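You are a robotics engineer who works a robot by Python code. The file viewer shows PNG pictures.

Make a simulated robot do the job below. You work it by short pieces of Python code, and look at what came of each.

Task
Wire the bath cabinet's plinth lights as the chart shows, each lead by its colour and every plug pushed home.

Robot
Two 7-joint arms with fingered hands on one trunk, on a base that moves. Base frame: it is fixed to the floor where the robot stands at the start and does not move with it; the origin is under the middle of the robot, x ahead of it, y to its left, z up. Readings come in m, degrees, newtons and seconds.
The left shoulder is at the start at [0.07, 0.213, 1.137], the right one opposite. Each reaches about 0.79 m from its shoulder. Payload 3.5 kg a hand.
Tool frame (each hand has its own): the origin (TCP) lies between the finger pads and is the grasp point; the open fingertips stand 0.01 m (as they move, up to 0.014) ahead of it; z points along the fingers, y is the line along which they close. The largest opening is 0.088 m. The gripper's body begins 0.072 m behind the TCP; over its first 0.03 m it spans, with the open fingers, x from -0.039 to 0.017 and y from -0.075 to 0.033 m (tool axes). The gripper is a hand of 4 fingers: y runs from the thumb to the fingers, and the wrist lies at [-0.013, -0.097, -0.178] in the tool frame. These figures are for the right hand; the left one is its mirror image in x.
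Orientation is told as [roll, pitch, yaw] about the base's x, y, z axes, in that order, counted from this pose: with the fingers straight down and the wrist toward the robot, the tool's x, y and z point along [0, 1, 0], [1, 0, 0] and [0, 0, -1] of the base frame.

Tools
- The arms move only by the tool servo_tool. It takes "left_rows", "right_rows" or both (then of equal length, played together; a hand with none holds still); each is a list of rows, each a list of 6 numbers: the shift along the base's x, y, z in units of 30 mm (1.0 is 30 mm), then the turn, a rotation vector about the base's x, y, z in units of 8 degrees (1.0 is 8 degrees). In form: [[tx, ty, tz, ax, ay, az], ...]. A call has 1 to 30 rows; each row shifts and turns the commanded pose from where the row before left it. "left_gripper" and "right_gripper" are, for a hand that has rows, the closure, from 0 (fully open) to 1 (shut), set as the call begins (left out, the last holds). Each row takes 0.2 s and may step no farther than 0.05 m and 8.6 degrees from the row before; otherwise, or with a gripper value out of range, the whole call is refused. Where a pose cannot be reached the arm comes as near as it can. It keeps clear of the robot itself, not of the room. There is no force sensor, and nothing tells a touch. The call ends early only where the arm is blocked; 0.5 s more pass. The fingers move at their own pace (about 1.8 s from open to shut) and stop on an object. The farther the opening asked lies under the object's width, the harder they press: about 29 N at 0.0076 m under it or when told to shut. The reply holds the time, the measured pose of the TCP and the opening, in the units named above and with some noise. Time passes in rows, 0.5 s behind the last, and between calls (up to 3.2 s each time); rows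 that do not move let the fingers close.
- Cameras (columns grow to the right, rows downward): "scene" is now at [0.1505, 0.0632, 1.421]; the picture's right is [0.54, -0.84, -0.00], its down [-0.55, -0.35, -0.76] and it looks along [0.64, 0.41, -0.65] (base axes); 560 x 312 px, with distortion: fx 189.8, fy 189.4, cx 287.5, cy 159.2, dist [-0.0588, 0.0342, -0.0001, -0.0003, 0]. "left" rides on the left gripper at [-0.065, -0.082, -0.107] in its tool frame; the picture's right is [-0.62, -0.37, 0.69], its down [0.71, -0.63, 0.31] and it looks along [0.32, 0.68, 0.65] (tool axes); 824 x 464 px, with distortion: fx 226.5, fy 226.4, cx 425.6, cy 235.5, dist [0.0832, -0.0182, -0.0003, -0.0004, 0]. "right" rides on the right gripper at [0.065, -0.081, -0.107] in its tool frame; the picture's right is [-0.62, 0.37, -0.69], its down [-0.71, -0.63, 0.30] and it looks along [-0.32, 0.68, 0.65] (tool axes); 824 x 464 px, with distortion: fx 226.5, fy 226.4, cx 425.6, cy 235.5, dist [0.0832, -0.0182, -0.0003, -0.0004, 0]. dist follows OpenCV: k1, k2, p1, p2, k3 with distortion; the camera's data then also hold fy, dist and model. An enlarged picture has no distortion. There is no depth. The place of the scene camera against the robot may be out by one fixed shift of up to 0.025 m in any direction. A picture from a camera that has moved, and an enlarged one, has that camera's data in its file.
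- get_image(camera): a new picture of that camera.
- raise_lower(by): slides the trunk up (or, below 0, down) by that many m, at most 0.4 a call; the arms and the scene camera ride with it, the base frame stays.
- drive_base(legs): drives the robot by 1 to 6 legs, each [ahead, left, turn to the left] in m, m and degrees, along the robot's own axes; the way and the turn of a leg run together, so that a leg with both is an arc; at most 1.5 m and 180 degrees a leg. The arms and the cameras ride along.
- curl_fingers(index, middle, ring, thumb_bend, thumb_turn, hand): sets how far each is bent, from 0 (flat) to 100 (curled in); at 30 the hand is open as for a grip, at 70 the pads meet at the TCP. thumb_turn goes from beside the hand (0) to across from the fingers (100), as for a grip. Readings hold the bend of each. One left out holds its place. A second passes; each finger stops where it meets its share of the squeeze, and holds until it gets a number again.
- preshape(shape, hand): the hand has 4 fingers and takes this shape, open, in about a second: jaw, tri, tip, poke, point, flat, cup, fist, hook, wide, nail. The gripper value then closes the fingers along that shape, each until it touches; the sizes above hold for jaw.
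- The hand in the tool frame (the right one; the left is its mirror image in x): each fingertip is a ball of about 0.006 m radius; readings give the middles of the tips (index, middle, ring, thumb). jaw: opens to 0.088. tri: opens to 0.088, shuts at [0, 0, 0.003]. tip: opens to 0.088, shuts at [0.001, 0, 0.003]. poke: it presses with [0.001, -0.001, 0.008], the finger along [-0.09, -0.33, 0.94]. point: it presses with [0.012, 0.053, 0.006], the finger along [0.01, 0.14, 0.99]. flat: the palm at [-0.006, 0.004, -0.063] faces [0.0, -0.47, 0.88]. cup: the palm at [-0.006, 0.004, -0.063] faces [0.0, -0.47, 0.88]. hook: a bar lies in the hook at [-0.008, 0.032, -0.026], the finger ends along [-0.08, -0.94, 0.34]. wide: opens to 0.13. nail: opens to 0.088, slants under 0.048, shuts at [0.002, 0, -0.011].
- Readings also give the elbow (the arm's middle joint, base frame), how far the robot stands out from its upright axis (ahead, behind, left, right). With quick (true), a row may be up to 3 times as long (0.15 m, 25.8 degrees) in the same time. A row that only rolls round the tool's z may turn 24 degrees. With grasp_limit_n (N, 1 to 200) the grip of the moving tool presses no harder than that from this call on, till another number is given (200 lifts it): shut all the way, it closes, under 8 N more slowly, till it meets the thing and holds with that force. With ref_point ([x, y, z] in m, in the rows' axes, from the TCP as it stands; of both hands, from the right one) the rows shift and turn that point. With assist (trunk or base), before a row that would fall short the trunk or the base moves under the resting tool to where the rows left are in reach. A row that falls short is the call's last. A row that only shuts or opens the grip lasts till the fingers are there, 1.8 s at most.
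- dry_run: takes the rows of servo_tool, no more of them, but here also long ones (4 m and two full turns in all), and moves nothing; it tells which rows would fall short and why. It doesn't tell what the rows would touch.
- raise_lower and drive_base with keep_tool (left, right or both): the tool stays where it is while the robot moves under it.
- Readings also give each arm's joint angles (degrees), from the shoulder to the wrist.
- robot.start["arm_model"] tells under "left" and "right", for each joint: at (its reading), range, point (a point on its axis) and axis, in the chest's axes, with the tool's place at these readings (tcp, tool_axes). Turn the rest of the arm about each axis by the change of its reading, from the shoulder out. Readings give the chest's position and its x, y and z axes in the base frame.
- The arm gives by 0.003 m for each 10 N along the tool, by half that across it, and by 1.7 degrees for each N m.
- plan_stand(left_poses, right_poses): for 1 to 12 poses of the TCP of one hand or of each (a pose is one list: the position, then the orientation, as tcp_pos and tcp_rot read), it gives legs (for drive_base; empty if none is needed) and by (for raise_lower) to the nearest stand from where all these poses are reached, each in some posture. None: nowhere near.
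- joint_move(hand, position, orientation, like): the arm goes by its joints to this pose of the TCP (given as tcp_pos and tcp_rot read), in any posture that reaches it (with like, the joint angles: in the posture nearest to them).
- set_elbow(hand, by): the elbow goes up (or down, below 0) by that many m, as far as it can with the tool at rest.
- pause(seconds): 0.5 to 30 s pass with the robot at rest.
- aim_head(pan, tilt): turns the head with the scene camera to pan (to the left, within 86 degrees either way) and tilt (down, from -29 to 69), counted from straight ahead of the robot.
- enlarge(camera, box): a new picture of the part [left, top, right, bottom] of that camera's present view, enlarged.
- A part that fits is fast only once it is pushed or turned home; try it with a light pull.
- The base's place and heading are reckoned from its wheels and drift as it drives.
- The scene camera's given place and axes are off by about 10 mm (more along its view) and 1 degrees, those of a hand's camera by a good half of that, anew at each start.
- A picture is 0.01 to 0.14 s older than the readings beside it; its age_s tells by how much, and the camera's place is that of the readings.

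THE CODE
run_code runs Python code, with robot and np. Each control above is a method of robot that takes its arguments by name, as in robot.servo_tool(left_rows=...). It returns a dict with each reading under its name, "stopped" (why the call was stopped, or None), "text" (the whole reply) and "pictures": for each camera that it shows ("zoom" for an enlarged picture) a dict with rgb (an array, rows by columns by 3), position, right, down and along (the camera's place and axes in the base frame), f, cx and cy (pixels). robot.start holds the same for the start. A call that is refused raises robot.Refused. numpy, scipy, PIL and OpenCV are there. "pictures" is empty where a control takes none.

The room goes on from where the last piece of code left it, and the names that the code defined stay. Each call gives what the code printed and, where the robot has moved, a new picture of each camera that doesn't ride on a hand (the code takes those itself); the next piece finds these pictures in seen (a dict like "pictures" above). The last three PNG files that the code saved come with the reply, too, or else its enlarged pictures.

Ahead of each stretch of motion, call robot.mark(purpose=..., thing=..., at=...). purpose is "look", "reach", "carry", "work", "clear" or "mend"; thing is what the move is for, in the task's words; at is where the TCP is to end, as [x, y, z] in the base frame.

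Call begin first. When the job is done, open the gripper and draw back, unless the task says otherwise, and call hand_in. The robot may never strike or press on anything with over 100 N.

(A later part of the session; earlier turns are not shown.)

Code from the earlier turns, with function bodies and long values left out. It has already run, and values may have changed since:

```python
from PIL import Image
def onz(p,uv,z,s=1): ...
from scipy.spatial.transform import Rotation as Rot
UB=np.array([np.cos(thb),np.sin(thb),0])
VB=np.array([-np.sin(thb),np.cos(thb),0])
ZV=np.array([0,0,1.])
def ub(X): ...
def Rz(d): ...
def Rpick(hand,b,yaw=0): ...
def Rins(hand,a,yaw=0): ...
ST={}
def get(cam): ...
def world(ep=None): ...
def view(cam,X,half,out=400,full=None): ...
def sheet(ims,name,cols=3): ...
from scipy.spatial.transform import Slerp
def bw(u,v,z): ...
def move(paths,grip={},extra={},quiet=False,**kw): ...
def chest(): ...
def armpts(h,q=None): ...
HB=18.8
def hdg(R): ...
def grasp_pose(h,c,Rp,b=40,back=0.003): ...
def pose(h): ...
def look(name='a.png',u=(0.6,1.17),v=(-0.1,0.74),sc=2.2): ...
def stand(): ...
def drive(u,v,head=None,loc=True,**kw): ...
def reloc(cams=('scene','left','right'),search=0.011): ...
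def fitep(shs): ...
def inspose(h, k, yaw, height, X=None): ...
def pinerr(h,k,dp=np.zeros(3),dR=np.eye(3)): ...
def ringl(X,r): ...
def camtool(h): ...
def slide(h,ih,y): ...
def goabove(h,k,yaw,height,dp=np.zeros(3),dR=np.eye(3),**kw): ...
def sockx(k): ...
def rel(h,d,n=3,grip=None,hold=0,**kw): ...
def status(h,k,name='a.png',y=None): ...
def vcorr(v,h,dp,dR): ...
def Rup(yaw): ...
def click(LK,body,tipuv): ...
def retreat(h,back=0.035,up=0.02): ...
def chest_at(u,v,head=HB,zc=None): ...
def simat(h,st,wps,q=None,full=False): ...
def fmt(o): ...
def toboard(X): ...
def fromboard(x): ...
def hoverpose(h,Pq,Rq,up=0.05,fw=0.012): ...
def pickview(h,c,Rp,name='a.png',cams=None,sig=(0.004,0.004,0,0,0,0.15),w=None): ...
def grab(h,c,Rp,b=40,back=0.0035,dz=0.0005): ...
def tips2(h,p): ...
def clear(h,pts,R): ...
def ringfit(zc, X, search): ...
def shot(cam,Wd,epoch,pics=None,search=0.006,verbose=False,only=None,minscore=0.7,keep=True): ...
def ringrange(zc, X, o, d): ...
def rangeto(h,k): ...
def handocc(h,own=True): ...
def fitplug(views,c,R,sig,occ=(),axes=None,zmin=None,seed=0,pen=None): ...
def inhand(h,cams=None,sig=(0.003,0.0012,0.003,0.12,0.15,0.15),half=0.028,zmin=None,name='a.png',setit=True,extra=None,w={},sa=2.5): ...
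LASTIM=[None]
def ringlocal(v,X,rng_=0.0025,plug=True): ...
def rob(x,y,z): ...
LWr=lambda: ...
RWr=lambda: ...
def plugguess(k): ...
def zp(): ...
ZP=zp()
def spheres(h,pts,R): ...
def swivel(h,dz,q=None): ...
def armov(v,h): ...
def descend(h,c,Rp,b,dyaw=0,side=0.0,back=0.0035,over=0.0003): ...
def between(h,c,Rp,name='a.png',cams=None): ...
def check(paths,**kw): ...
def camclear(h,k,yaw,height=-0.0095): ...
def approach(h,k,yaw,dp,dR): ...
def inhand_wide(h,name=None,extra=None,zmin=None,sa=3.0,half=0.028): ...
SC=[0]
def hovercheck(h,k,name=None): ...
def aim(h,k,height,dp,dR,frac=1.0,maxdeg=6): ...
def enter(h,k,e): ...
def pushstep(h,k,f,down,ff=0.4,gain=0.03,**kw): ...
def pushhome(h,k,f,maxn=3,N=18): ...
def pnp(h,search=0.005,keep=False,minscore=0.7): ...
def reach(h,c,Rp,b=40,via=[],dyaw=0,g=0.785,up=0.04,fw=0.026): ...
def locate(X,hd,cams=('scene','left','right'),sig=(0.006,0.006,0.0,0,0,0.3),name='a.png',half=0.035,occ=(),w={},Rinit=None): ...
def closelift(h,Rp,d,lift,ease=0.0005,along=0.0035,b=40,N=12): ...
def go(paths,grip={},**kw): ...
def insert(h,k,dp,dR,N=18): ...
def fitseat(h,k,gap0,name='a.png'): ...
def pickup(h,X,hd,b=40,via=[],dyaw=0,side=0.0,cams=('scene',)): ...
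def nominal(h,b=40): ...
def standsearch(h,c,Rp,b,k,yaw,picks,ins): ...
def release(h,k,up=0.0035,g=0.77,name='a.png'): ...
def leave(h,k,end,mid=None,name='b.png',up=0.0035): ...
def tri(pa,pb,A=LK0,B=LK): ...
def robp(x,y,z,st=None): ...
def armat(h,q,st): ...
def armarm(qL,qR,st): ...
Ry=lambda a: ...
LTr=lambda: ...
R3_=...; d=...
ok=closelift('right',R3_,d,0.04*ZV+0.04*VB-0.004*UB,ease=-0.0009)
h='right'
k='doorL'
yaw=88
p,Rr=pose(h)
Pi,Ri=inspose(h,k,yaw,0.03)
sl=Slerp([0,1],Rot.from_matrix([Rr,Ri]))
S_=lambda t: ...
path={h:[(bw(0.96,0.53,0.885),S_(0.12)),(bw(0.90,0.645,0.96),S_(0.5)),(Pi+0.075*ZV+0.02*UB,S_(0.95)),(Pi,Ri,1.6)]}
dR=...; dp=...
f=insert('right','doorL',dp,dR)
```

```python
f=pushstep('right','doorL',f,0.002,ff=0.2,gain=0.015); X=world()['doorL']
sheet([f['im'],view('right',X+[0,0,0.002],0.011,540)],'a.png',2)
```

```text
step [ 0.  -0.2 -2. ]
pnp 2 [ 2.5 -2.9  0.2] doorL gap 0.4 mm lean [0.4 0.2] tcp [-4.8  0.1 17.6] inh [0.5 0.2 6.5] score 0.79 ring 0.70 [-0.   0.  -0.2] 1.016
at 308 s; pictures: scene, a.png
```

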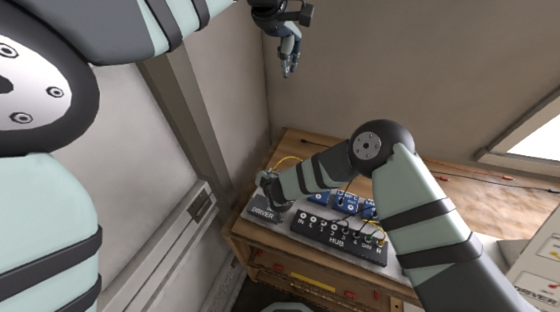

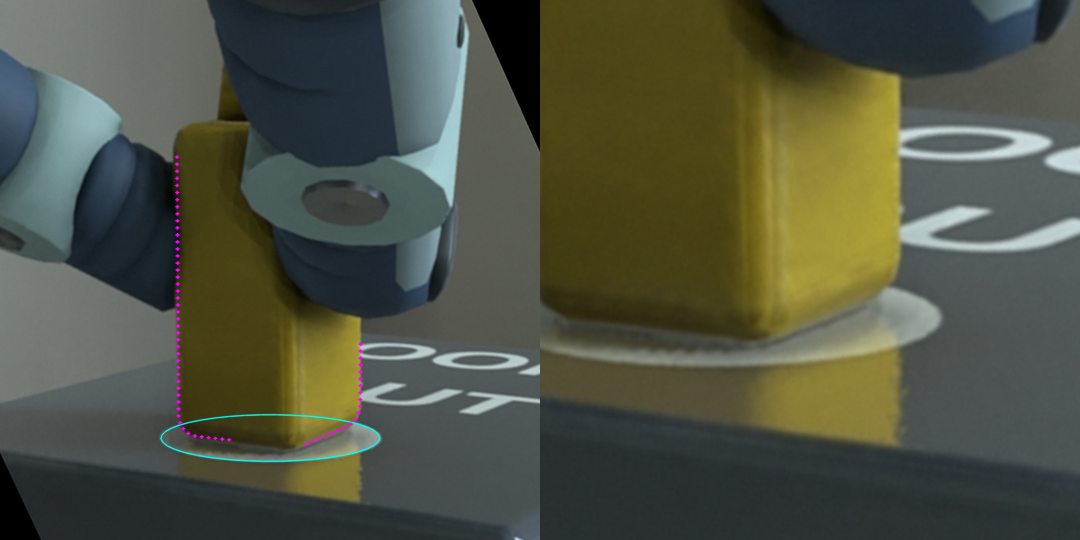

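```python
RWr=lambda:(robp(0.56,-0.30,1.15),Rpick('right',0,stand()[2]+10))
rt=retreat('right',0.028,0.02)
leave('right','doorL',RWr(),mid=[(rt[0]+[0,0,0.06]-0.01*VB,rt[1]),(bw(0.79,0.54,1.08),Rins('right',25,HB+60)),(bw(0.85,0.44,1.14),Rins('right',10,HB+42))])
LK=look('a.png')
```

```text
pnp 2 [ 1.8 -2.4 -0.5] doorL gap 0.4 mm lean [0.4 0.7] tcp [-4.4  0.5 14.7] inh [-1.6 -0.1  4.5] score 0.79 ring 0.68 [-0.1  0.  -0.1] 1.012
right n 19 err 0.0002 margin 11 end q [145.  44.  55.  83.  65. -20. -59.] {'wall': 0.091, 'back': 0.255, 'chart': 0.251, 'board': 0.018}
arm-arm 0.077 | every row is in reach | OK
at 313 s; pictures: scene, b.png, a.png
```

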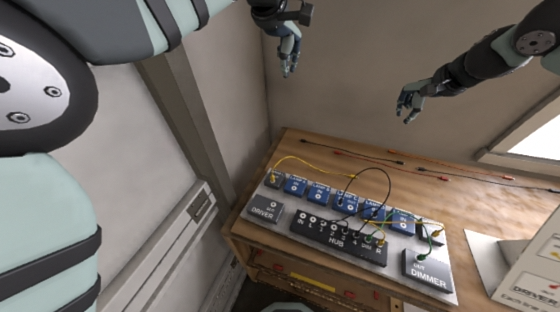

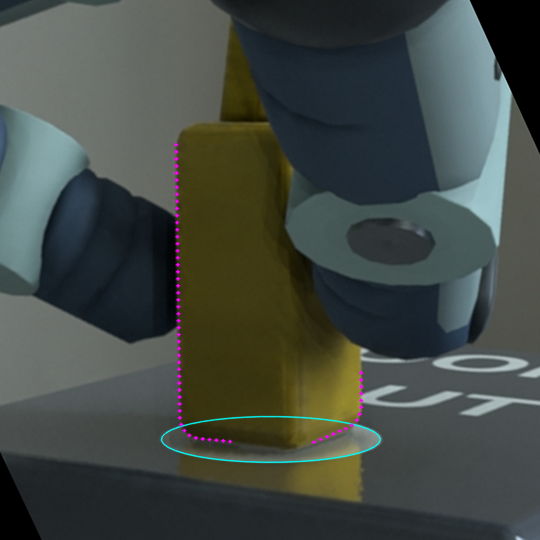

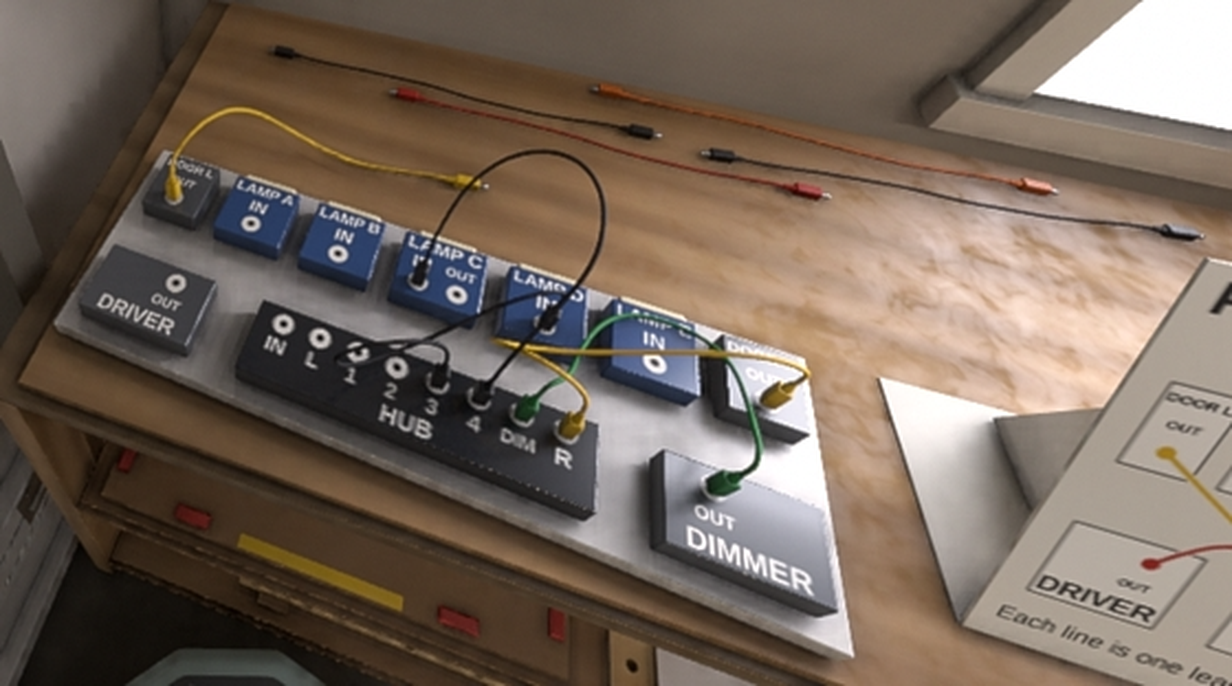

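```python
PL={}; ims=[]
for n,b_,t_ in [('yelR',(463,181),(487,187)),('bk1',(283,52),(268,49)),('bk1R',(638,131),(660,135)),('red',(406,95),(390,91)),('redR',(806,190),(830,196)),('bk2',(718,155),(699,153)),('org',(606,90),(590,88)),('orgR',(1036,186),(1058,191))]:
    X,hd=click(LK,b_,t_); c_,R_=locate(X,hd,('scene','right'),name=None); PL[n]=(toboard(c_),hdg(R_)); ims.append(LASTIM[0][::2,::2] if LASTIM[0].shape[1]==1080 else np.hstack([LASTIM[0],LASTIM[0]*0])[::2,::2])
sheet(ims,'a.png',3)
print('red cord',[ub(onz(LK,p_,0.813,LK['sc'])).round(3) for p_ in [(715,178),(680,171),(640,160),(560,133)]])
```

```text
plug [0.9377 0.4011 0.8168] heading vs bench -85.3 pitch 0.0 roll 0.0 score 0.49 ['scene', 'right']
plug [1.0825 0.6557 0.8168] heading vs bench 92.3 pitch 0.0 roll 0.0 score 0.36 ['scene', 'right']
plug [1.0911 0.2153 0.8168] heading vs bench -88.8 pitch 0.0 roll 0.0 score 0.41 ['scene', 'right']
plug [1.0594 0.4858 0.8168] heading vs bench 90.1 pitch 0.0 roll 0.0 score 0.39 ['scene', 'right']
plug [1.0593 0.0447 0.8168] heading vs bench -88.8 pitch 0.0 roll 0.0 score 0.50 ['scene', 'right']
plug [1.0866 0.125  0.8168] heading vs bench 97.8 pitch 0.0 roll 0.0 score 0.43 ['scene', 'right']
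plug [1.156  0.2462 0.8168] heading vs bench 91.0 pitch 0.0 roll 0.0 score 0.33 ['scene', 'right']
plug [ 1.1585 -0.1983  0.8168] heading vs bench -88.9 pitch 0.0 roll 0.0 score 0.63 ['scene']
red cord [array([1.052, 0.132, 0.813]), array([1.049, 0.169, 0.813]), array([1.051, 0.212, 0.813]), array([1.063, 0.301, 0.813])]
at 313 s; pictures: a.png
```

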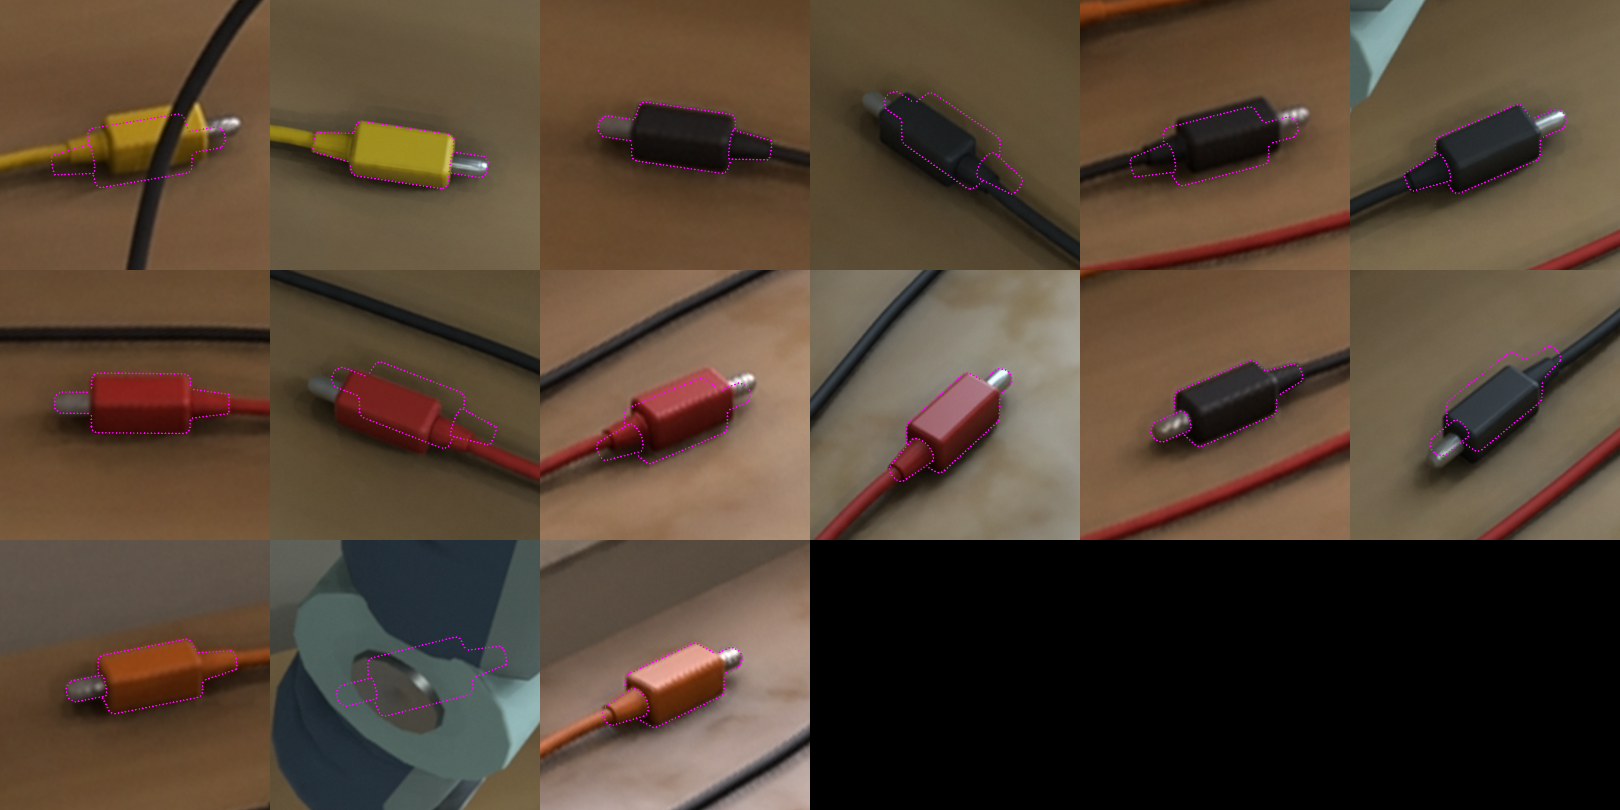

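```python
qL=np.array(ST['left_joint angles']); nominal('right',40); zc0=chest()[0][2]; print(zc0)
def picktest(h,n,sts,b=40,dyaw=0):
    c=fromboard(PL[n][0]); c[2]=ZP; Pq,Rq=grasp_pose(h,c,Rz(PL[n][1]+dyaw),b); out={}
    oh='left' if h=='right' else 'right'
    for st in sts:
        o=simat(h,st,[(Pq+[0,0,0.13]-0.03*Rq[:,1],Rq),(Pq,Rq)]); cl=clear(oh,*armat(oh,np.array(ST[oh+'_joint angles']),st))
        print(n,np.round(np.array(st)-[0,0,HB,0][:len(st)],2),fmt(o[1:]),'back %.2f'%o[1]['back'],'| other wall %.2f chart %.2f'%(cl['wall'],cl['chart'])); out[st]=o[1]
    return out
picktest('right','bk1',[(0.267,0.442,HB+20),(0.285,0.44,HB+25),(0.285,0.42,HB+30),(0.285,0.40,HB+35),(0.285,0.44,HB+20,1.07),(0.285,0.42,HB+30,1.07)])
picktest('right','red',[(0.267,0.442,HB+20),(0.285,0.44,HB+20)])
picktest('right','bk2',[(0.285,0.36,HB+30),(0.285,0.30,HB+40),(0.285,0.36,HB+45),(0.285,0.30,HB+60),(0.285,0.36,HB+60),(0.285,0.42,HB+45),(0.285,0.44,HB+30)])
picktest('right','org',[(0.285,0.36,HB+45),(0.285,0.30,HB+60),(0.285,0.36,HB+60),(0.285,0.36,HB+45,1.07),(0.285,0.40,HB+35,1.07),(0.285,0.40,HB+35,1.02)])
Image.fromarray(np.zeros((8,8,3),np.uint8)).save('z.png')
```

```text
1.1408
bk1 [ 0.27  0.44 20.  ] FAIL73 q4=  3 w0.18 c0.32 b0.02 ez1.04 back 0.07 | other wall 0.08 chart 0.62
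bk1 [ 0.28  0.44 25.  ] FAIL42 q4=  4 w0.18 c0.32 b0.02 ez1.04 back 0.07 | other wall 0.07 chart 0.66
bk1 [ 0.28  0.42 30.  ] FAIL33 q4=  3 w0.18 c0.29 b0.02 ez1.03 back 0.07 | other wall 0.05 chart 0.67
bk1 [ 0.28  0.4  35.  ] FAIL27 q4= 23 w0.18 c0.27 b0.02 ez1.07 back 0.07 | other wall 0.04 chart 0.69
bk1 [ 0.28  0.44 20.    1.07] FAIL44 q4= 23 w0.18 c0.30 b0.02 ez1.04 back 0.07 | other wall 0.08 chart 0.59
bk1 [ 0.28  0.42 30.    1.07] FAIL17 q4= 21 w0.18 c0.28 b0.02 ez1.03 back 0.07 | other wall 0.05 chart 0.65
red [ 0.27  0.44 20.  ] FAIL5 q4= 11 w0.34 c0.17 b0.02 ez1.05 back 0.09 | other wall 0.08 chart 0.62
red [ 0.28  0.44 20.  ] m31 q4= 33 w0.34 c0.15 b0.02 ez1.07 back 0.09 | other wall 0.08 chart 0.62
bk2 [ 0.28  0.36 30.  ] FAIL38 q4= 23 w0.55 c-0.02 b0.02 ez1.06 back 0.06 | other wall 0.11 chart 0.62
bk2 [ 0.28  0.3  40.  ] FAIL8 q4= 11 w0.58 c-0.05 b0.02 ez1.05 back 0.06 | other wall 0.11 chart 0.64
bk2 [ 0.28  0.36 45.  ] FAIL31 q4= 23 w0.50 c0.00 b0.02 ez1.07 back 0.06 | other wall 0.01 chart 0.72
bk2 [ 0.28  0.3  60.  ] FAIL10 q4= 12 w0.51 c-0.00 b0.02 ez1.05 back 0.06 | other wall -0.02 chart 0.69
bk2 [ 0.28  0.36 60.  ] FAIL33 q4= 12 w0.45 c0.02 b0.02 ez1.05 back 0.06 | other wall -0.08 chart 0.73
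bk2 [ 0.28  0.42 45.  ] FAIL61 q4=  3 w0.44 c0.02 b0.02 ez1.05 back 0.06 | other wall -0.05 chart 0.76
bk2 [ 0.28  0.44 30.  ] FAIL64 q4=  3 w0.47 c0.01 b0.02 ez1.04 back 0.06 | other wall 0.03 chart 0.69
org [ 0.28  0.36 45.  ] FAIL32 q4= 24 w0.50 c0.07 b0.02 ez1.07 back -0.00 | other wall 0.01 chart 0.72
org [ 0.28  0.3  60.  ] FAIL28 q4= 39 w0.51 c0.04 b0.02 ez1.08 back -0.00 | other wall -0.02 chart 0.69
org [ 0.28  0.36 60.  ] FAIL31 q4= 29 w0.45 c0.10 b0.02 ez1.07 back -0.00 | other wall -0.08 chart 0.73
org [ 0.28  0.36 45.    1.07] FAIL13 q4= 16 w0.50 c0.06 b0.02 ez1.02 back -0.00 | other wall 0.01 chart 0.69
org [ 0.28  0.4  35.    1.07] FAIL37 q4= 23 w0.50 c0.09 b0.02 ez1.03 back -0.00 | other wall 0.04 chart 0.66
org [ 0.28  0.4  35.    1.02] FAIL31 q4= 24 w0.50 c0.09 b0.02 ez1.00 back -0.00 | other wall 0.04 chart 0.65
at 313 s; pictures: z.png
```

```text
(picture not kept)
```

```python
nominal('right',40); nominal('left',40)
oP=picktest('right','red',[(0.285,0.44,HB+20)]); q0=list(oP.values())[0]['q']
for k in ('IN','driver'):
  for st in [(0.285,0.44,HB+20),(0.24,0.44,HB+20),(0.2,0.44,HB+20),(0.2,0.44,HB+10),(0.17,0.42,HB)]:
    o2=simat('right',st,[(bw(0.85,0.52,1.05),Rins('right',10,HB+45)),inspose('right',k,87,0.08),inspose('right',k,87,-0.015)],q0); print('right',k,np.round(np.array(st)-[0,0,HB],2),fmt(o2[1:]))
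c=bw(0.93,0.26,ZP); Pq,Rq=grasp_pose('left',c,Rz(HB-70),40); o=simat('left',(0.285,0.36),[(Pq+[0,0,0.13],Rq),(Pq,Rq)]); print(fmt(o)); q0=o[-1]['q']
for st in [(0.17,0.36,HB),(0.17,0.42,HB),(0.2,0.42,HB),(0.17,0.46,HB),(0.17,0.46,HB-15),(0.12,0.42,HB)]:
  for yaw in (20,35,50):
    o2=simat('left',st,[(bw(0.8,0.5,1.05),Rins('left',10,HB-20)),inspose('left','driver',yaw,0.08),inspose('left','driver',yaw,-0.015)],q0); print('left driver',np.round(np.array(st)-[0,0,HB],2),yaw,fmt(o2[1:]))
for k in ('IN','L'):
 for st in [(0.17,0.36,HB),(0.17,0.42,HB)]:
  for yaw in (60,75,90):
    o2=simat('left',st,[(bw(0.8,0.45,1.05),Rins('left',10,HB-45)),inspose('left',k,yaw,0.08),inspose('left',k,yaw,-0.015)],q0); print('left',k,np.round(np.array(st)-[0,0,HB],2),yaw,fmt(o2[1:]))
Image.fromarray(np.zeros((8,8,3),np.uint8)).save('z.png')
```

```text
red [ 0.28  0.44 20.  ] m31 q4= 33 w0.34 c0.15 b0.02 ez1.07 back 0.09 | other wall 0.08 chart 0.62
right IN [ 0.28  0.44 20.  ] FAIL12 q4=143 w0.24 c0.29 b0.13 ez1.29 | FAIL9 q4=136 w0.24 c0.36 b0.03 ez1.23
right IN [ 0.24  0.44 20.  ] m 4 q4=140 w0.24 c0.31 b0.13 ez1.33 | m12 q4=132 w0.24 c0.35 b0.03 ez1.25
right IN [ 0.2   0.44 20.  ] m10 q4=134 w0.24 c0.33 b0.13 ez1.32 | m17 q4=127 w0.24 c0.31 b0.03 ez1.24
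right IN [ 0.2   0.44 10.  ] m19 q4=125 w0.24 c0.35 b0.13 ez1.33 | m24 q4=119 w0.24 c0.33 b0.03 ez1.25
right IN [0.17 0.42 0.  ] FAIL3 q4=108 w0.24 c0.39 b0.13 ez1.33 | m 1 q4=102 w0.24 c0.40 b0.03 ez1.26
right driver [ 0.28  0.44 20.  ] m10 q4=123 w0.14 c0.29 b0.13 ez1.32 | m 1 q4=116 w0.14 c0.37 b0.03 ez1.24
right driver [ 0.24  0.44 20.  ] m17 q4=119 w0.14 c0.31 b0.13 ez1.32 | m 9 q4=113 w0.14 c0.40 b0.03 ez1.25
right driver [ 0.2   0.44 20.  ] m21 q4=114 w0.14 c0.33 b0.13 ez1.31 | m15 q4=108 w0.14 c0.41 b0.03 ez1.25
right driver [ 0.2   0.44 10.  ] m10 q4=105 w0.14 c0.35 b0.13 ez1.31 | m 4 q4=100 w0.14 c0.42 b0.03 ez1.24
right driver [0.17 0.42 0.  ] FAIL6 q4= 85 w0.14 c0.39 b0.13 ez1.27 | m 1 q4= 79 w0.14 c0.37 b0.03 ez1.19
m10 q4= 76 w0.19 c0.23 b0.13 ez1.26 | m 6 q4= 64 w0.19 c0.23 b0.02 ez1.16
left driver [0.17 0.36 0.  ] 20 m 1 q4=127 w0.19 c0.44 b0.13 ez1.34 | m 1 q4=120 w0.19 c0.47 b0.03 ez1.26
left driver [0.17 0.36 0.  ] 35 m 6 q4=131 w0.17 c0.44 b0.13 ez1.35 | m 6 q4=124 w0.17 c0.52 b0.03 ez1.27
left driver [0.17 0.36 0.  ] 50 m13 q4=131 w0.11 c0.44 b0.13 ez1.36 | m20 q4=124 w0.10 c0.57 b0.03 ez1.28
left driver [0.17 0.42 0.  ] 20 m 1 q4=124 w0.13 c0.44 b0.13 ez1.34 | m 1 q4=116 w0.13 c0.48 b0.03 ez1.26
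left driver [0.17 0.42 0.  ] 35 m 1 q4=130 w0.13 c0.44 b0.13 ez1.35 | m 1 q4=123 w0.13 c0.52 b0.03 ez1.27
left driver [0.17 0.42 0.  ] 50 m10 q4=133 w0.13 c0.44 b0.13 ez1.36 | m12 q4=126 w0.13 c0.57 b0.03 ez1.28
left driver [0.2  0.42 0.  ] 20 m 1 q4=130 w0.13 c0.44 b0.13 ez1.35 | m 1 q4=123 w0.13 c0.47 b0.03 ez1.26
left driver [0.2  0.42 0.  ] 35 m 1 q4=137 w0.13 c0.44 b0.13 ez1.36 | m 1 q4=129 w0.13 c0.51 b0.03 ez1.27
left driver [0.2  0.42 0.  ] 50 m 5 q4=139 w0.12 c0.44 b0.13 ez1.37 | m12 q4=132 w0.12 c0.57 b0.03 ez1.29
left driver [0.17 0.46 0.  ] 20 m 1 q4=120 w0.09 c0.44 b0.13 ez1.34 | m 1 q4=113 w0.09 c0.48 b0.03 ez1.26
left driver [0.17 0.46 0.  ] 35 m 1 q4=128 w0.09 c0.44 b0.13 ez1.35 | m 1 q4=121 w0.09 c0.52 b0.03 ez1.27
left driver [0.17 0.46 0.  ] 50 m 3 q4=132 w0.09 c0.44 b0.13 ez1.36 | m 1 q4=126 w0.09 c0.57 b0.03 ez1.28
left driver [  0.17   0.46 -15.  ] 20 m 1 q4=135 w0.11 c0.44 b0.13 ez1.35 | m 1 q4=127 w0.11 c0.47 b0.03 ez1.26
left driver [  0.17   0.46 -15.  ] 35 m 1 q4=141 w0.11 c0.44 b0.13 ez1.35 | m 1 q4=133 w0.11 c0.50 b0.03 ez1.25
left driver [  0.17   0.46 -15.  ] 50 FAIL5 q4=143 w0.11 c0.44 b0.13 ez1.38 | m 8 q4=136 w0.11 c0.57 b0.03 ez1.29
left driver [0.12 0.42 0.  ] 20 m 1 q4=112 w0.13 c0.44 b0.13 ez1.33 | m 1 q4=105 w0.13 c0.49 b0.03 ez1.26
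left driver [0.12 0.42 0.  ] 35 m 1 q4=119 w0.13 c0.44 b0.13 ez1.34 | m 1 q4=113 w0.13 c0.53 b0.03 ez1.27
left driver [0.12 0.42 0.  ] 50 m 6 q4=121 w0.13 c0.44 b0.13 ez1.34 | m 8 q4=115 w0.13 c0.57 b0.03 ez1.27
left IN [0.17 0.36 0.  ] 60 m 6 q4=133 w0.19 c0.41 b0.13 ez1.36 | m10 q4=126 w0.19 c0.47 b0.03 ez1.28
left IN [0.17 0.36 0.  ] 75 m14 q4=130 w0.12 c0.41 b0.13 ez1.35 | m22 q4=122 w0.11 c0.48 b0.03 ez1.26
left IN [0.17 0.36 0.  ] 90 m19 q4=123 w0.08 c0.41 b0.13 ez1.34 | m18 q4=116 w0.08 c0.49 b0.03 ez1.26
left IN [0.17 0.42 0.  ] 60 m 1 q4=131 w0.13 c0.41 b0.13 ez1.36 | m 1 q4=125 w0.13 c0.47 b0.03 ez1.29
left IN [0.17 0.42 0.  ] 75 m 9 q4=130 w0.13 c0.41 b0.13 ez1.35 | m13 q4=123 w0.12 c0.48 b0.03 ez1.27
left IN [0.17 0.42 0.  ] 90 m19 q4=125 w0.08 c0.41 b0.13 ez1.34 | m21 q4=117 w0.07 c0.49 b0.03 ez1.26
left L [0.17 0.36 0.  ] 60 m 1 q4=133 w0.19 c0.41 b0.13 ez1.36 | m 1 q4=126 w0.19 c0.44 b0.03 ez1.28
left L [0.17 0.36 0.  ] 75 m13 q4=131 w0.16 c0.41 b0.13 ez1.35 | m20 q4=123 w0.15 c0.45 b0.03 ez1.27
left L [0.17 0.36 0.  ] 90 m19 q4=125 w0.11 c0.41 b0.13 ez1.34 | m19 q4=117 w0.11 c0.46 b0.03 ez1.26
left L [0.17 0.42 0.  ] 60 m 1 q4=129 w0.13 c0.41 b0.13 ez1.36 | m 1 q4=123 w0.13 c0.44 b0.03 ez1.29
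left L [0.17 0.42 0.  ] 75 m 4 q4=129 w0.13 c0.41 b0.13 ez1.35 | m 5 q4=122 w0.13 c0.45 b0.03 ez1.28
left L [0.17 0.42 0.  ] 90 m13 q4=125 w0.12 c0.41 b0.13 ez1.34 | m17 q4=118 w0.11 c0.46 b0.03 ez1.26
at 313 s; pictures: z.png
```

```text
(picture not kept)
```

```python
def PLpos(n): c=fromboard(PL[n][0]); c[2]=ZP; return c,PL[n][1]
c_,hd=PLpos('red')
robot.mark(purpose='reach',thing='red lead, plug for HUB IN',at=c_.tolist())
drive(0.283,0.435,HB+24)
print(clear('left',armpts('left'),pose('left')[1]))
X,hd=PLpos('red')
out=pickup('right',X,hd,40)
print(out and out[1])
```

```text
stand [ 0.285  0.435 42.6  ] 314.9
reloc {'scene': 7, 'left': 3, 'right': 3} shift [0.49 0.83 0.   0.18]
{'wall': np.float64(0.08470868548260296), 'back': np.float64(0.33613778232274494), 'chart': np.float64(0.6385871672373519), 'board': np.float64(0.3842440301114254)}
plug [1.0598 0.4845 0.8168] heading vs bench 90.7 pitch 0.0 roll 0.0 score 0.56 ['scene']
right n 15 err 0.0001 margin 21 end q [ 80.  33.  65.  44.   9. -10. -24.] {'wall': 0.343, 'back': 0.094, 'chart': 0.126, 'board': 0.018}
arm-arm 0.208 | every row is in reach | OK
plug [1.0546 0.4813 0.8168] heading vs bench 90.0 pitch 0.0 roll 0.0 score 0.44 ['right']
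plug [1.0569 0.4823 0.8133] heading vs bench 90.7 pitch 0.0 roll 0.0 score 0.45 ['right']
None
at 318 s; pictures: scene, a.png
```

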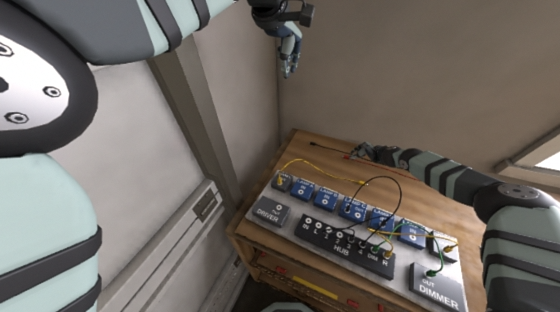

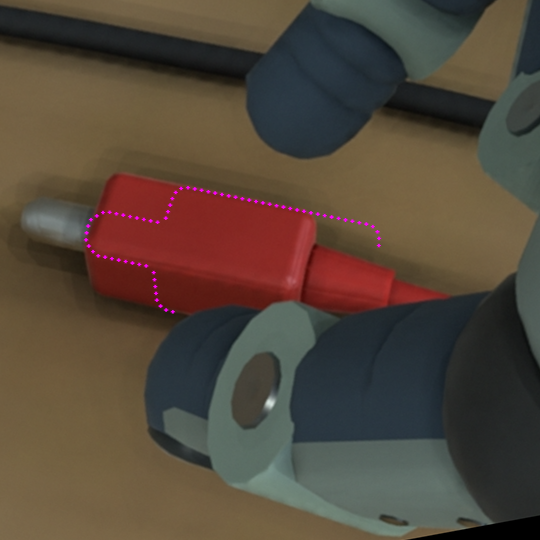

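```python
def measure(h,c,Rp):
    best=None
    for s_ in (0,0.008,-0.008):
        c1,R1_=pickview(h,c+s_*Rp[:,0],Rp,cams=(h,),name=None,sig=(0.006,0.006,0,0,0,0.15))
        if best is None or SC[0]>best[0]: best=(SC[0],c1,R1_)
        if best[0]>0.56: break
    _,c1,R1_=best
    c2,R2_=pickview(h,c1,R1_,cams=(h,),name='a.png',sig=(0.003,0.003,0.003,0,0,0.05))
    return (c1+c2)/2,R2_
def reach(h,c,Rp,b=40,via=[],dyaw=0,g=0.785,up=0.04,fw=0.026):
    Pq,Rq=grasp_pose(h,c,Rz(dyaw)@Rp,b); paths={h:via+[(Pq+0.13*ZV-0.03*Rq[:,1],Rq),hoverpose(h,Pq,Rq,up,fw)]}
    if not check({h:paths[h]+[(Pq,Rq)]}): raise RuntimeError('not clear')
    move(paths,grip={h:g},quiet=True); return measure(h,c,Rp)
cm,Rm=measure('right',bw(1.055,0.490,ZP),Rz(HB+90)); ims=[LASTIM[0]]
if SC[0]>0.5:
    descend('right',cm,Rm,40); c3,R3_,d=between('right',cm,Rm); ims.append(LASTIM[0])
sheet(ims,'a.png',len(ims))
```

```text
plug [1.0548 0.4896 0.8168] heading vs bench 90.2 pitch 0.0 roll 0.0 score 0.69 ['right']
plug [1.0563 0.4902 0.8145] heading vs bench 90.4 pitch 0.0 roll 0.0 score 0.70 ['right']
right rows 6 err mm [-0.4  2.2  2. ] deg [ 0.1 -0.1 -0.1] w 0.0171 q [81.2, 33.7, 63.7, 46.8, 8.3, -7.3, -22.5] elbow [0.72 0.24 1.09]
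plug [1.0553 0.491  0.8158] heading vs bench 90.5 pitch 0.0 roll 0.0 score 0.70 ['right']
plug centre from pinch: along 2.4 side 0.6 up -1.6 tcp above plug z 5.4
at 320 s; pictures: scene, a.png
```

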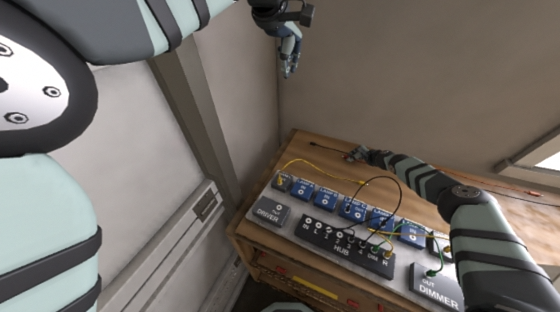

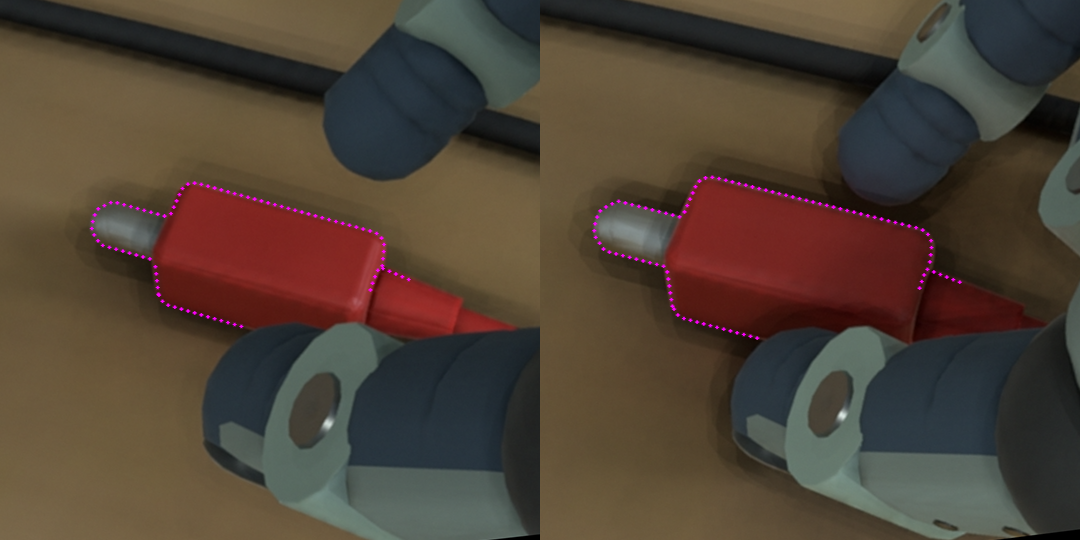

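```python
nominal('right',40)
robot.mark(purpose='carry',thing='red lead, plug for HUB IN',at=inspose('right','IN',87,0.03)[0].tolist())
ok=closelift('right',R3_,d,0.05*ZV+0.035*VB-0.015*UB,ease=-0.001); print(ok,ST['right_width'])
h='right'; k='IN'; yaw=87
p,Rr=pose(h); Pi,Ri=inspose(h,k,yaw,0.03)
sl=Slerp([0,1],Rot.from_matrix([Rr,Ri])); S_=lambda t: sl(t).as_matrix()
path={h:[(bw(0.99,0.585,0.925),S_(0.15)),(bw(0.89,0.58,1.01),S_(0.5))]}; check(path)
for st in [(0.2,0.44,HB+10),(0.19,0.42,HB+12),(0.18,0.40,HB+10),(0.19,0.40,HB+15)]:
    o2=simat('right',st,[(bw(0.80,0.52,1.01),S_(0.45)),inspose('right',k,87,0.08),inspose('right',k,87,-0.015)]); print(np.round(np.array(st)-[0,0,HB],2),fmt(o2))
```

```text
right in hand c [2.1 0.3 9.9] a 49.4 ytilt 4.2 roll 0.2 up -1.3 along 3.9 score 0.68
True 0.0045
right n 12 err 0.0001 margin 42 end q [123.  31.  55. 102.  36.  20. -43.] {'wall': 0.213, 'back': 0.119, 'chart': 0.168, 'board': 0.075}
arm-arm 0.151 | every row is in reach | OK
[ 0.2   0.44 10.  ] m47 q4= 97 w0.29 c0.14 b0.08 ez1.27 | m20 q4=124 w0.24 c0.27 b0.13 ez1.32 | m26 q4=118 w0.24 c0.32 b0.03 ez1.25
[ 0.19  0.42 12.  ] m46 q4= 94 w0.29 c0.14 b0.08 ez1.26 | m24 q4=120 w0.24 c0.27 b0.13 ez1.31 | m24 q4=115 w0.24 c0.32 b0.03 ez1.25
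[ 0.18  0.4  10.  ] m39 q4= 86 w0.29 c0.11 b0.07 ez1.26 | m23 q4=113 w0.24 c0.28 b0.13 ez1.31 | m18 q4=108 w0.24 c0.34 b0.03 ez1.25
[ 0.19  0.4  15.  ] m47 q4= 94 w0.29 c0.14 b0.08 ez1.27 | m25 q4=119 w0.24 c0.26 b0.13 ez1.31 | m23 q4=114 w0.24 c0.33 b0.03 ez1.25
at 322 s; pictures: scene, a.png
```

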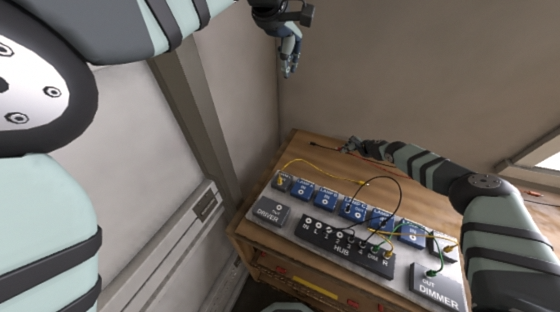

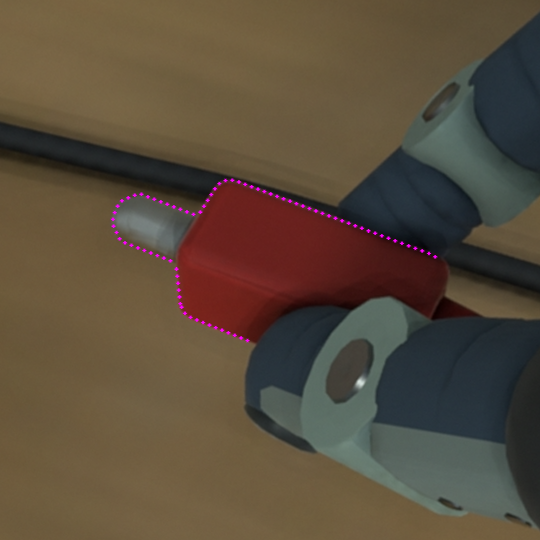

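```python
move(path,quiet=True)
drive(0.172,0.425,HB+22)
p,Rr=pose(h); Pi,Ri=inspose(h,k,yaw,0.03); print(ub(p))
path={h:[(Pi+0.085*ZV+0.01*UB+0.012*VB,Slerp([0,1],Rot.from_matrix([Rr,Ri]))(0.92).as_matrix()),(Pi,Ri,1.6)]}
if check(path):
    move(path)
    dp,dR,e=hovercheck(h,k,'a.png'); f_=get(h); Image.fromarray(f_['rgb']).resize((1236,696),Image.LANCZOS).save('b.png')
```

```text
stand [ 0.177  0.423 41.1  ] 327.4
reloc {'scene': 9, 'left': 5, 'right': 4} shift [-1.71 -0.48  0.   -0.18]
[0.7843 0.5519 1.0072]
right n 15 err 0.0001 margin 18 end q [121.  19.  45. 125.  34.  48. -82.] {'wall': 0.228, 'back': 0.387, 'chart': 0.276, 'board': 0.075}
arm-arm 0.14 | every row is in reach | OK
right rows 15 err mm [-2.3 -0.8  1.1] deg [-0.1  0.1  0.2] w 0.0049 q [121.1, 19.1, 44.9, 126.5, 33.8, 48.9, -81.7] elbow [0.58 0.28 1.27]
pnp 6 [ 1.4 -1.8  0.8] ring 0.87 [ 0. -0. -0.] 1.016
right in hand c [ 2.1 -0.2  9.1] a 52.4 ytilt 0.2 roll -0.5 up -0.9 along 3.4 score 0.76
IN pin tip - socket (u,v,z) mm [-3.7 -4.1 32.5] tilt [-3.3 -3.8]
at 331 s; pictures: scene, a.png, b.png
```

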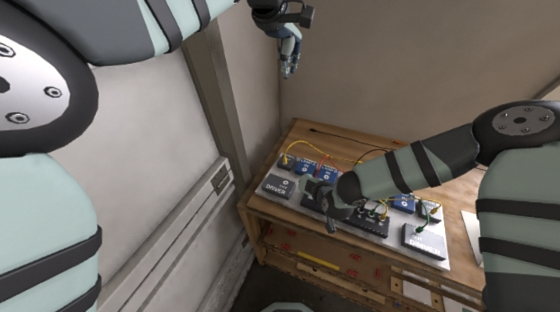

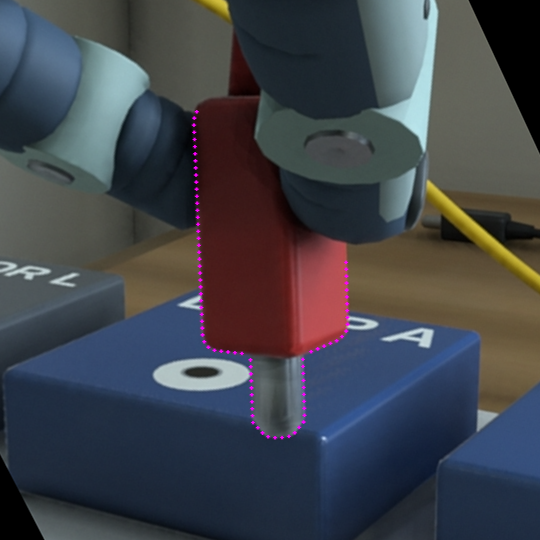

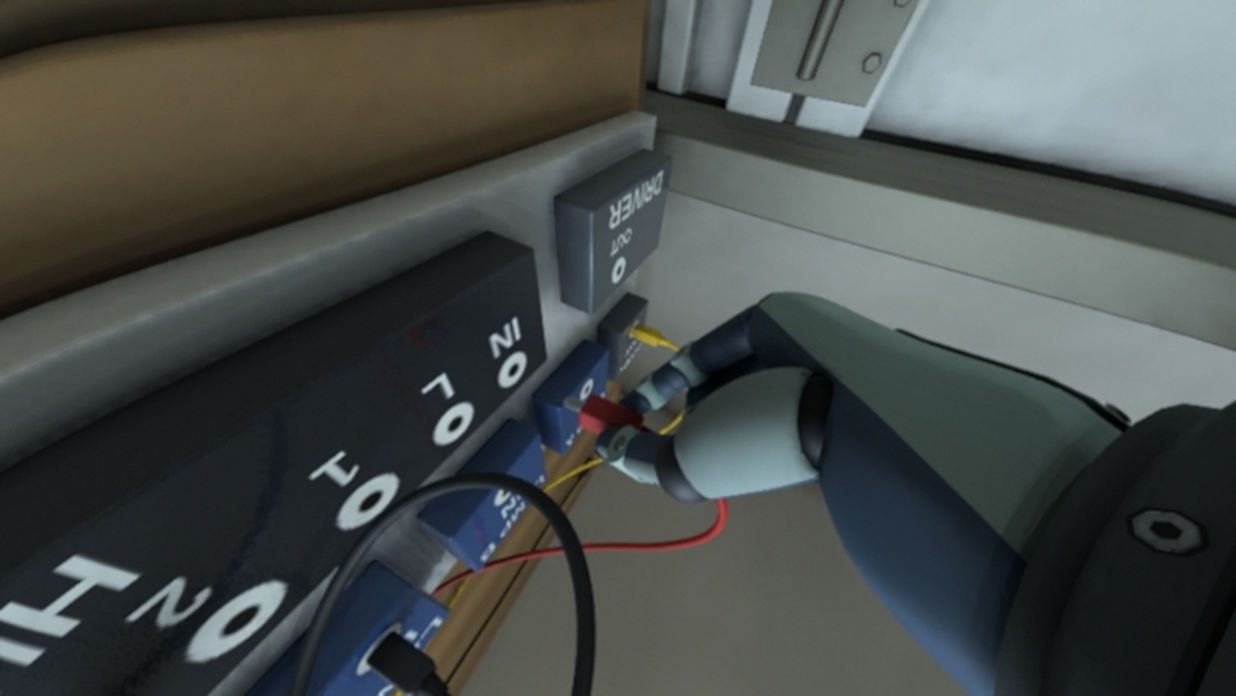

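```python
f=insert('right','IN',dp,dR); print(f and {a:f[a] for a in('gap','lean','score')},ST['right_width'])
```

```text
pnp 5 [ 1.2 -2.3  0.8] ring 0.86 [ 0. -0. -0.] 1.016
right in hand c [ 2.3 -0.2  9. ] a 53.4 ytilt 0.2 roll -1.7 up -0.8 along 3.4 score 0.75
IN pin tip - socket (u,v,z) mm [ 0.6 -1.1  4.7] tilt [-1.8 -1.3]
pnp 5 [ 2.2 -1.3 -0.6] IN gap 7.4 mm lean [-1.   2.6] tcp [-5.   2.2 26.1] inh [ 1.6 -0.9  7.4] score 0.74 ring 0.83 [ 0. -0.  0.] 1.008
  step [ 0.5 -2.5 -5.6]
pnp 5 [ 1.5  0.3 -1.3] IN gap 5.2 mm lean [ 0.  -0.1] tcp [-4.7  0.2 23.2] inh [1.1 0.  6.9] score 0.72 ring 0.81 [-0. -0. -0.] 1.012
  step [-0.1 -1.2 -3.4]
pnp 5 [ 1.6 -1.1  0.8] IN gap 2.0 mm lean [0.9 0.5] tcp [-4.3  0.2 19.9] inh [1.2 0.1 6.9] score 0.75 ring 0.79 [-0.  0. -0.] 1.008
  step [-0.3 -1.3 -3. ]
pnp 4 [ 1.4 -2.3  1. ] IN gap 0.5 mm lean [-0.  -0.8] tcp [-4.5 -0.3 18.2] inh [1.  0.2 6.7] score 0.74 ring 0.78 [ 0. -0.  0.] 1.008
{'gap': np.float64(0.00047550656756456533), 'lean': array([ 0.0045, -0.014 ,  0.    ]), 'score': 0.74} 0.0036
at 335 s; pictures: scene, a.png
```

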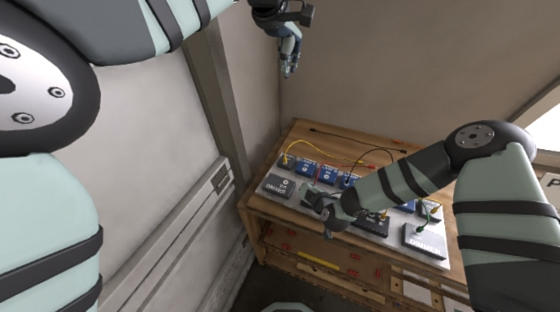

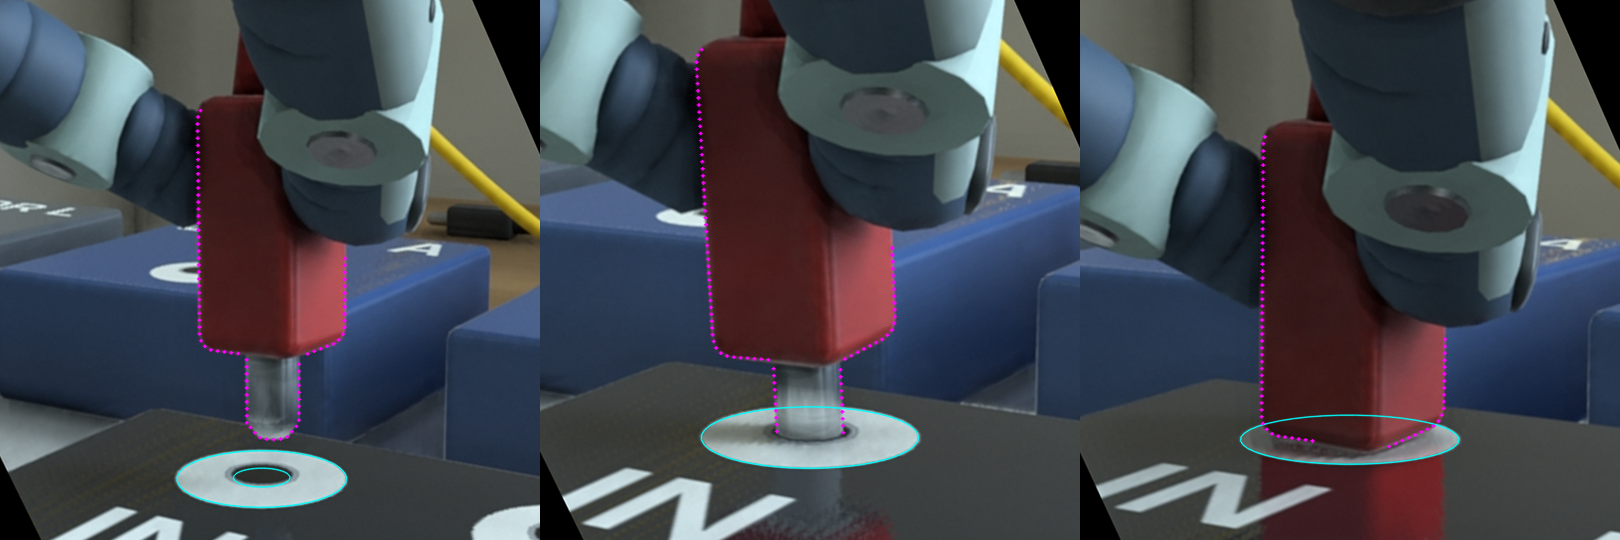

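```python
rt=retreat('right',0.028,0.02)
leave('right','IN',RWr(),mid=[(rt[0]+[0,0,0.085]+0.005*VB,rt[1]),(bw(0.70,0.50,1.09),Rins('right',25,HB+62)),(bw(0.76,0.42,1.14),Rins('right',10,HB+44))])
LK=look('a.png')
```

```text
pnp 4 [ 1.1 -0.2  0.7] IN gap 0.4 mm lean [-0.3 -0.3] tcp [-4.7 -0.5 16.5] inh [-0.4  0.5  5.7] score 0.77 ring 0.78 [-0.   0.  -0.1] 1.008
right n 19 err 0.0002 margin 12 end q [141.  45.  61.  81.  69. -18. -63.] {'wall': 0.234, 'back': 0.341, 'chart': 0.291, 'board': 0.033}
arm-arm 0.101 | every row is in reach | OK
at 341 s; pictures: scene, b.png, a.png
```

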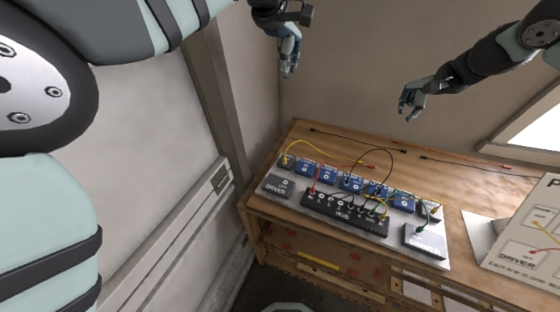

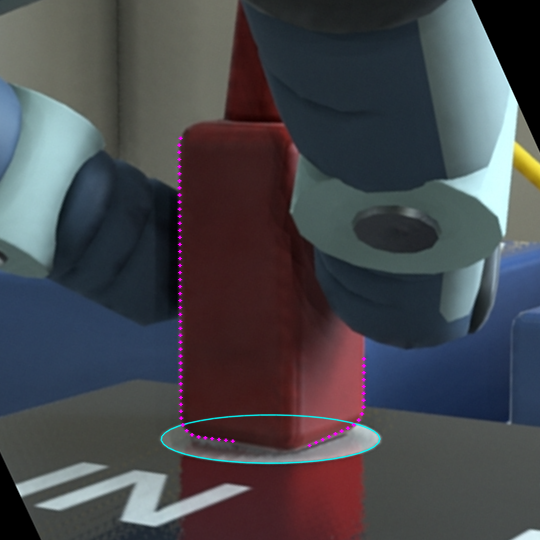

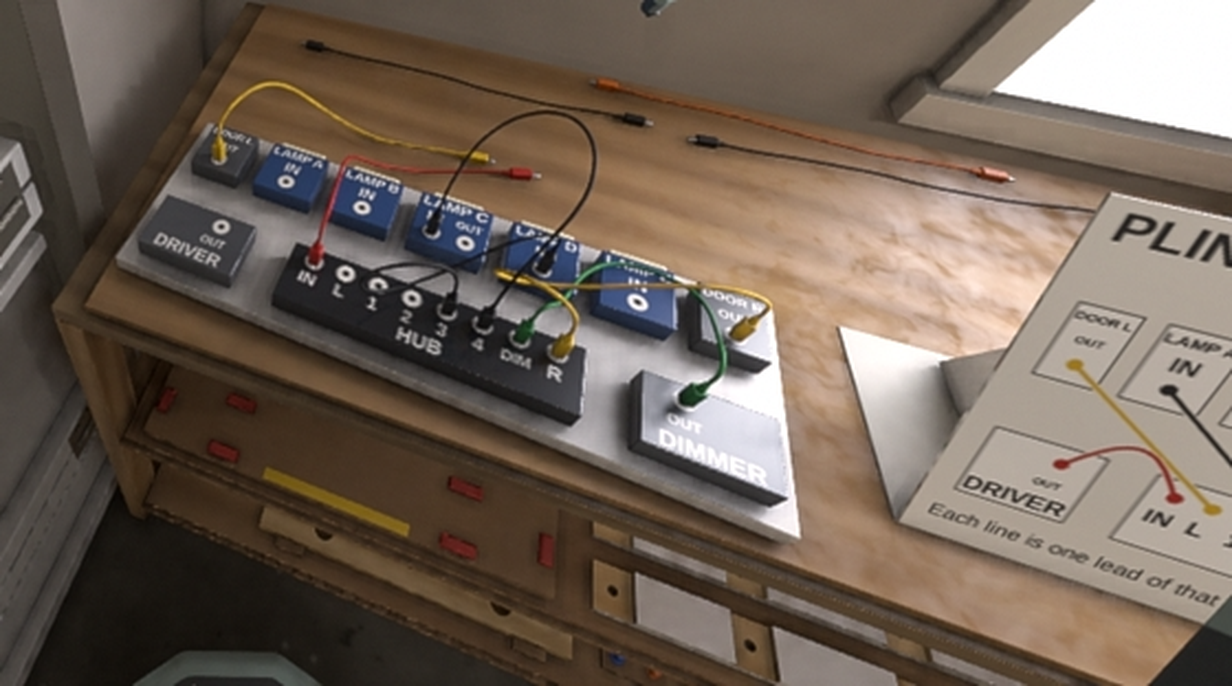

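```python
X,hd=click(LK,(521,174),(541,176)); c_,R_=locate(X,hd,('right',),name=None); PL['redR']=(toboard(c_),hdg(R_))
Xc=bw(0.80,0.42,0.92); VR=view('right',Xc,0.2,700); VL=view('left',Xc,0.2,700); VS=view('scene',Xc,0.2,700)
sheet([VL,VR,VS],'a.png',3)
```

```text
plug [0.9315 0.3466 0.8168] heading vs bench -74.4 pitch 0.0 roll 0.0 score 0.64 ['right']
at 341 s; pictures: none, as the robot has not moved
```

```python
print([None if v is None else v['rgb'].shape for v in (VL,VR,VS)])
ims=[get('left')['rgb'],get('right')['rgb']]
Image.fromarray(np.vstack(ims)).resize((1236,1392),Image.LANCZOS).save('c.png')
```

```text
[(700, 700, 3), (700, 700, 3), (700, 700, 3)]
at 341 s; pictures: c.png
```

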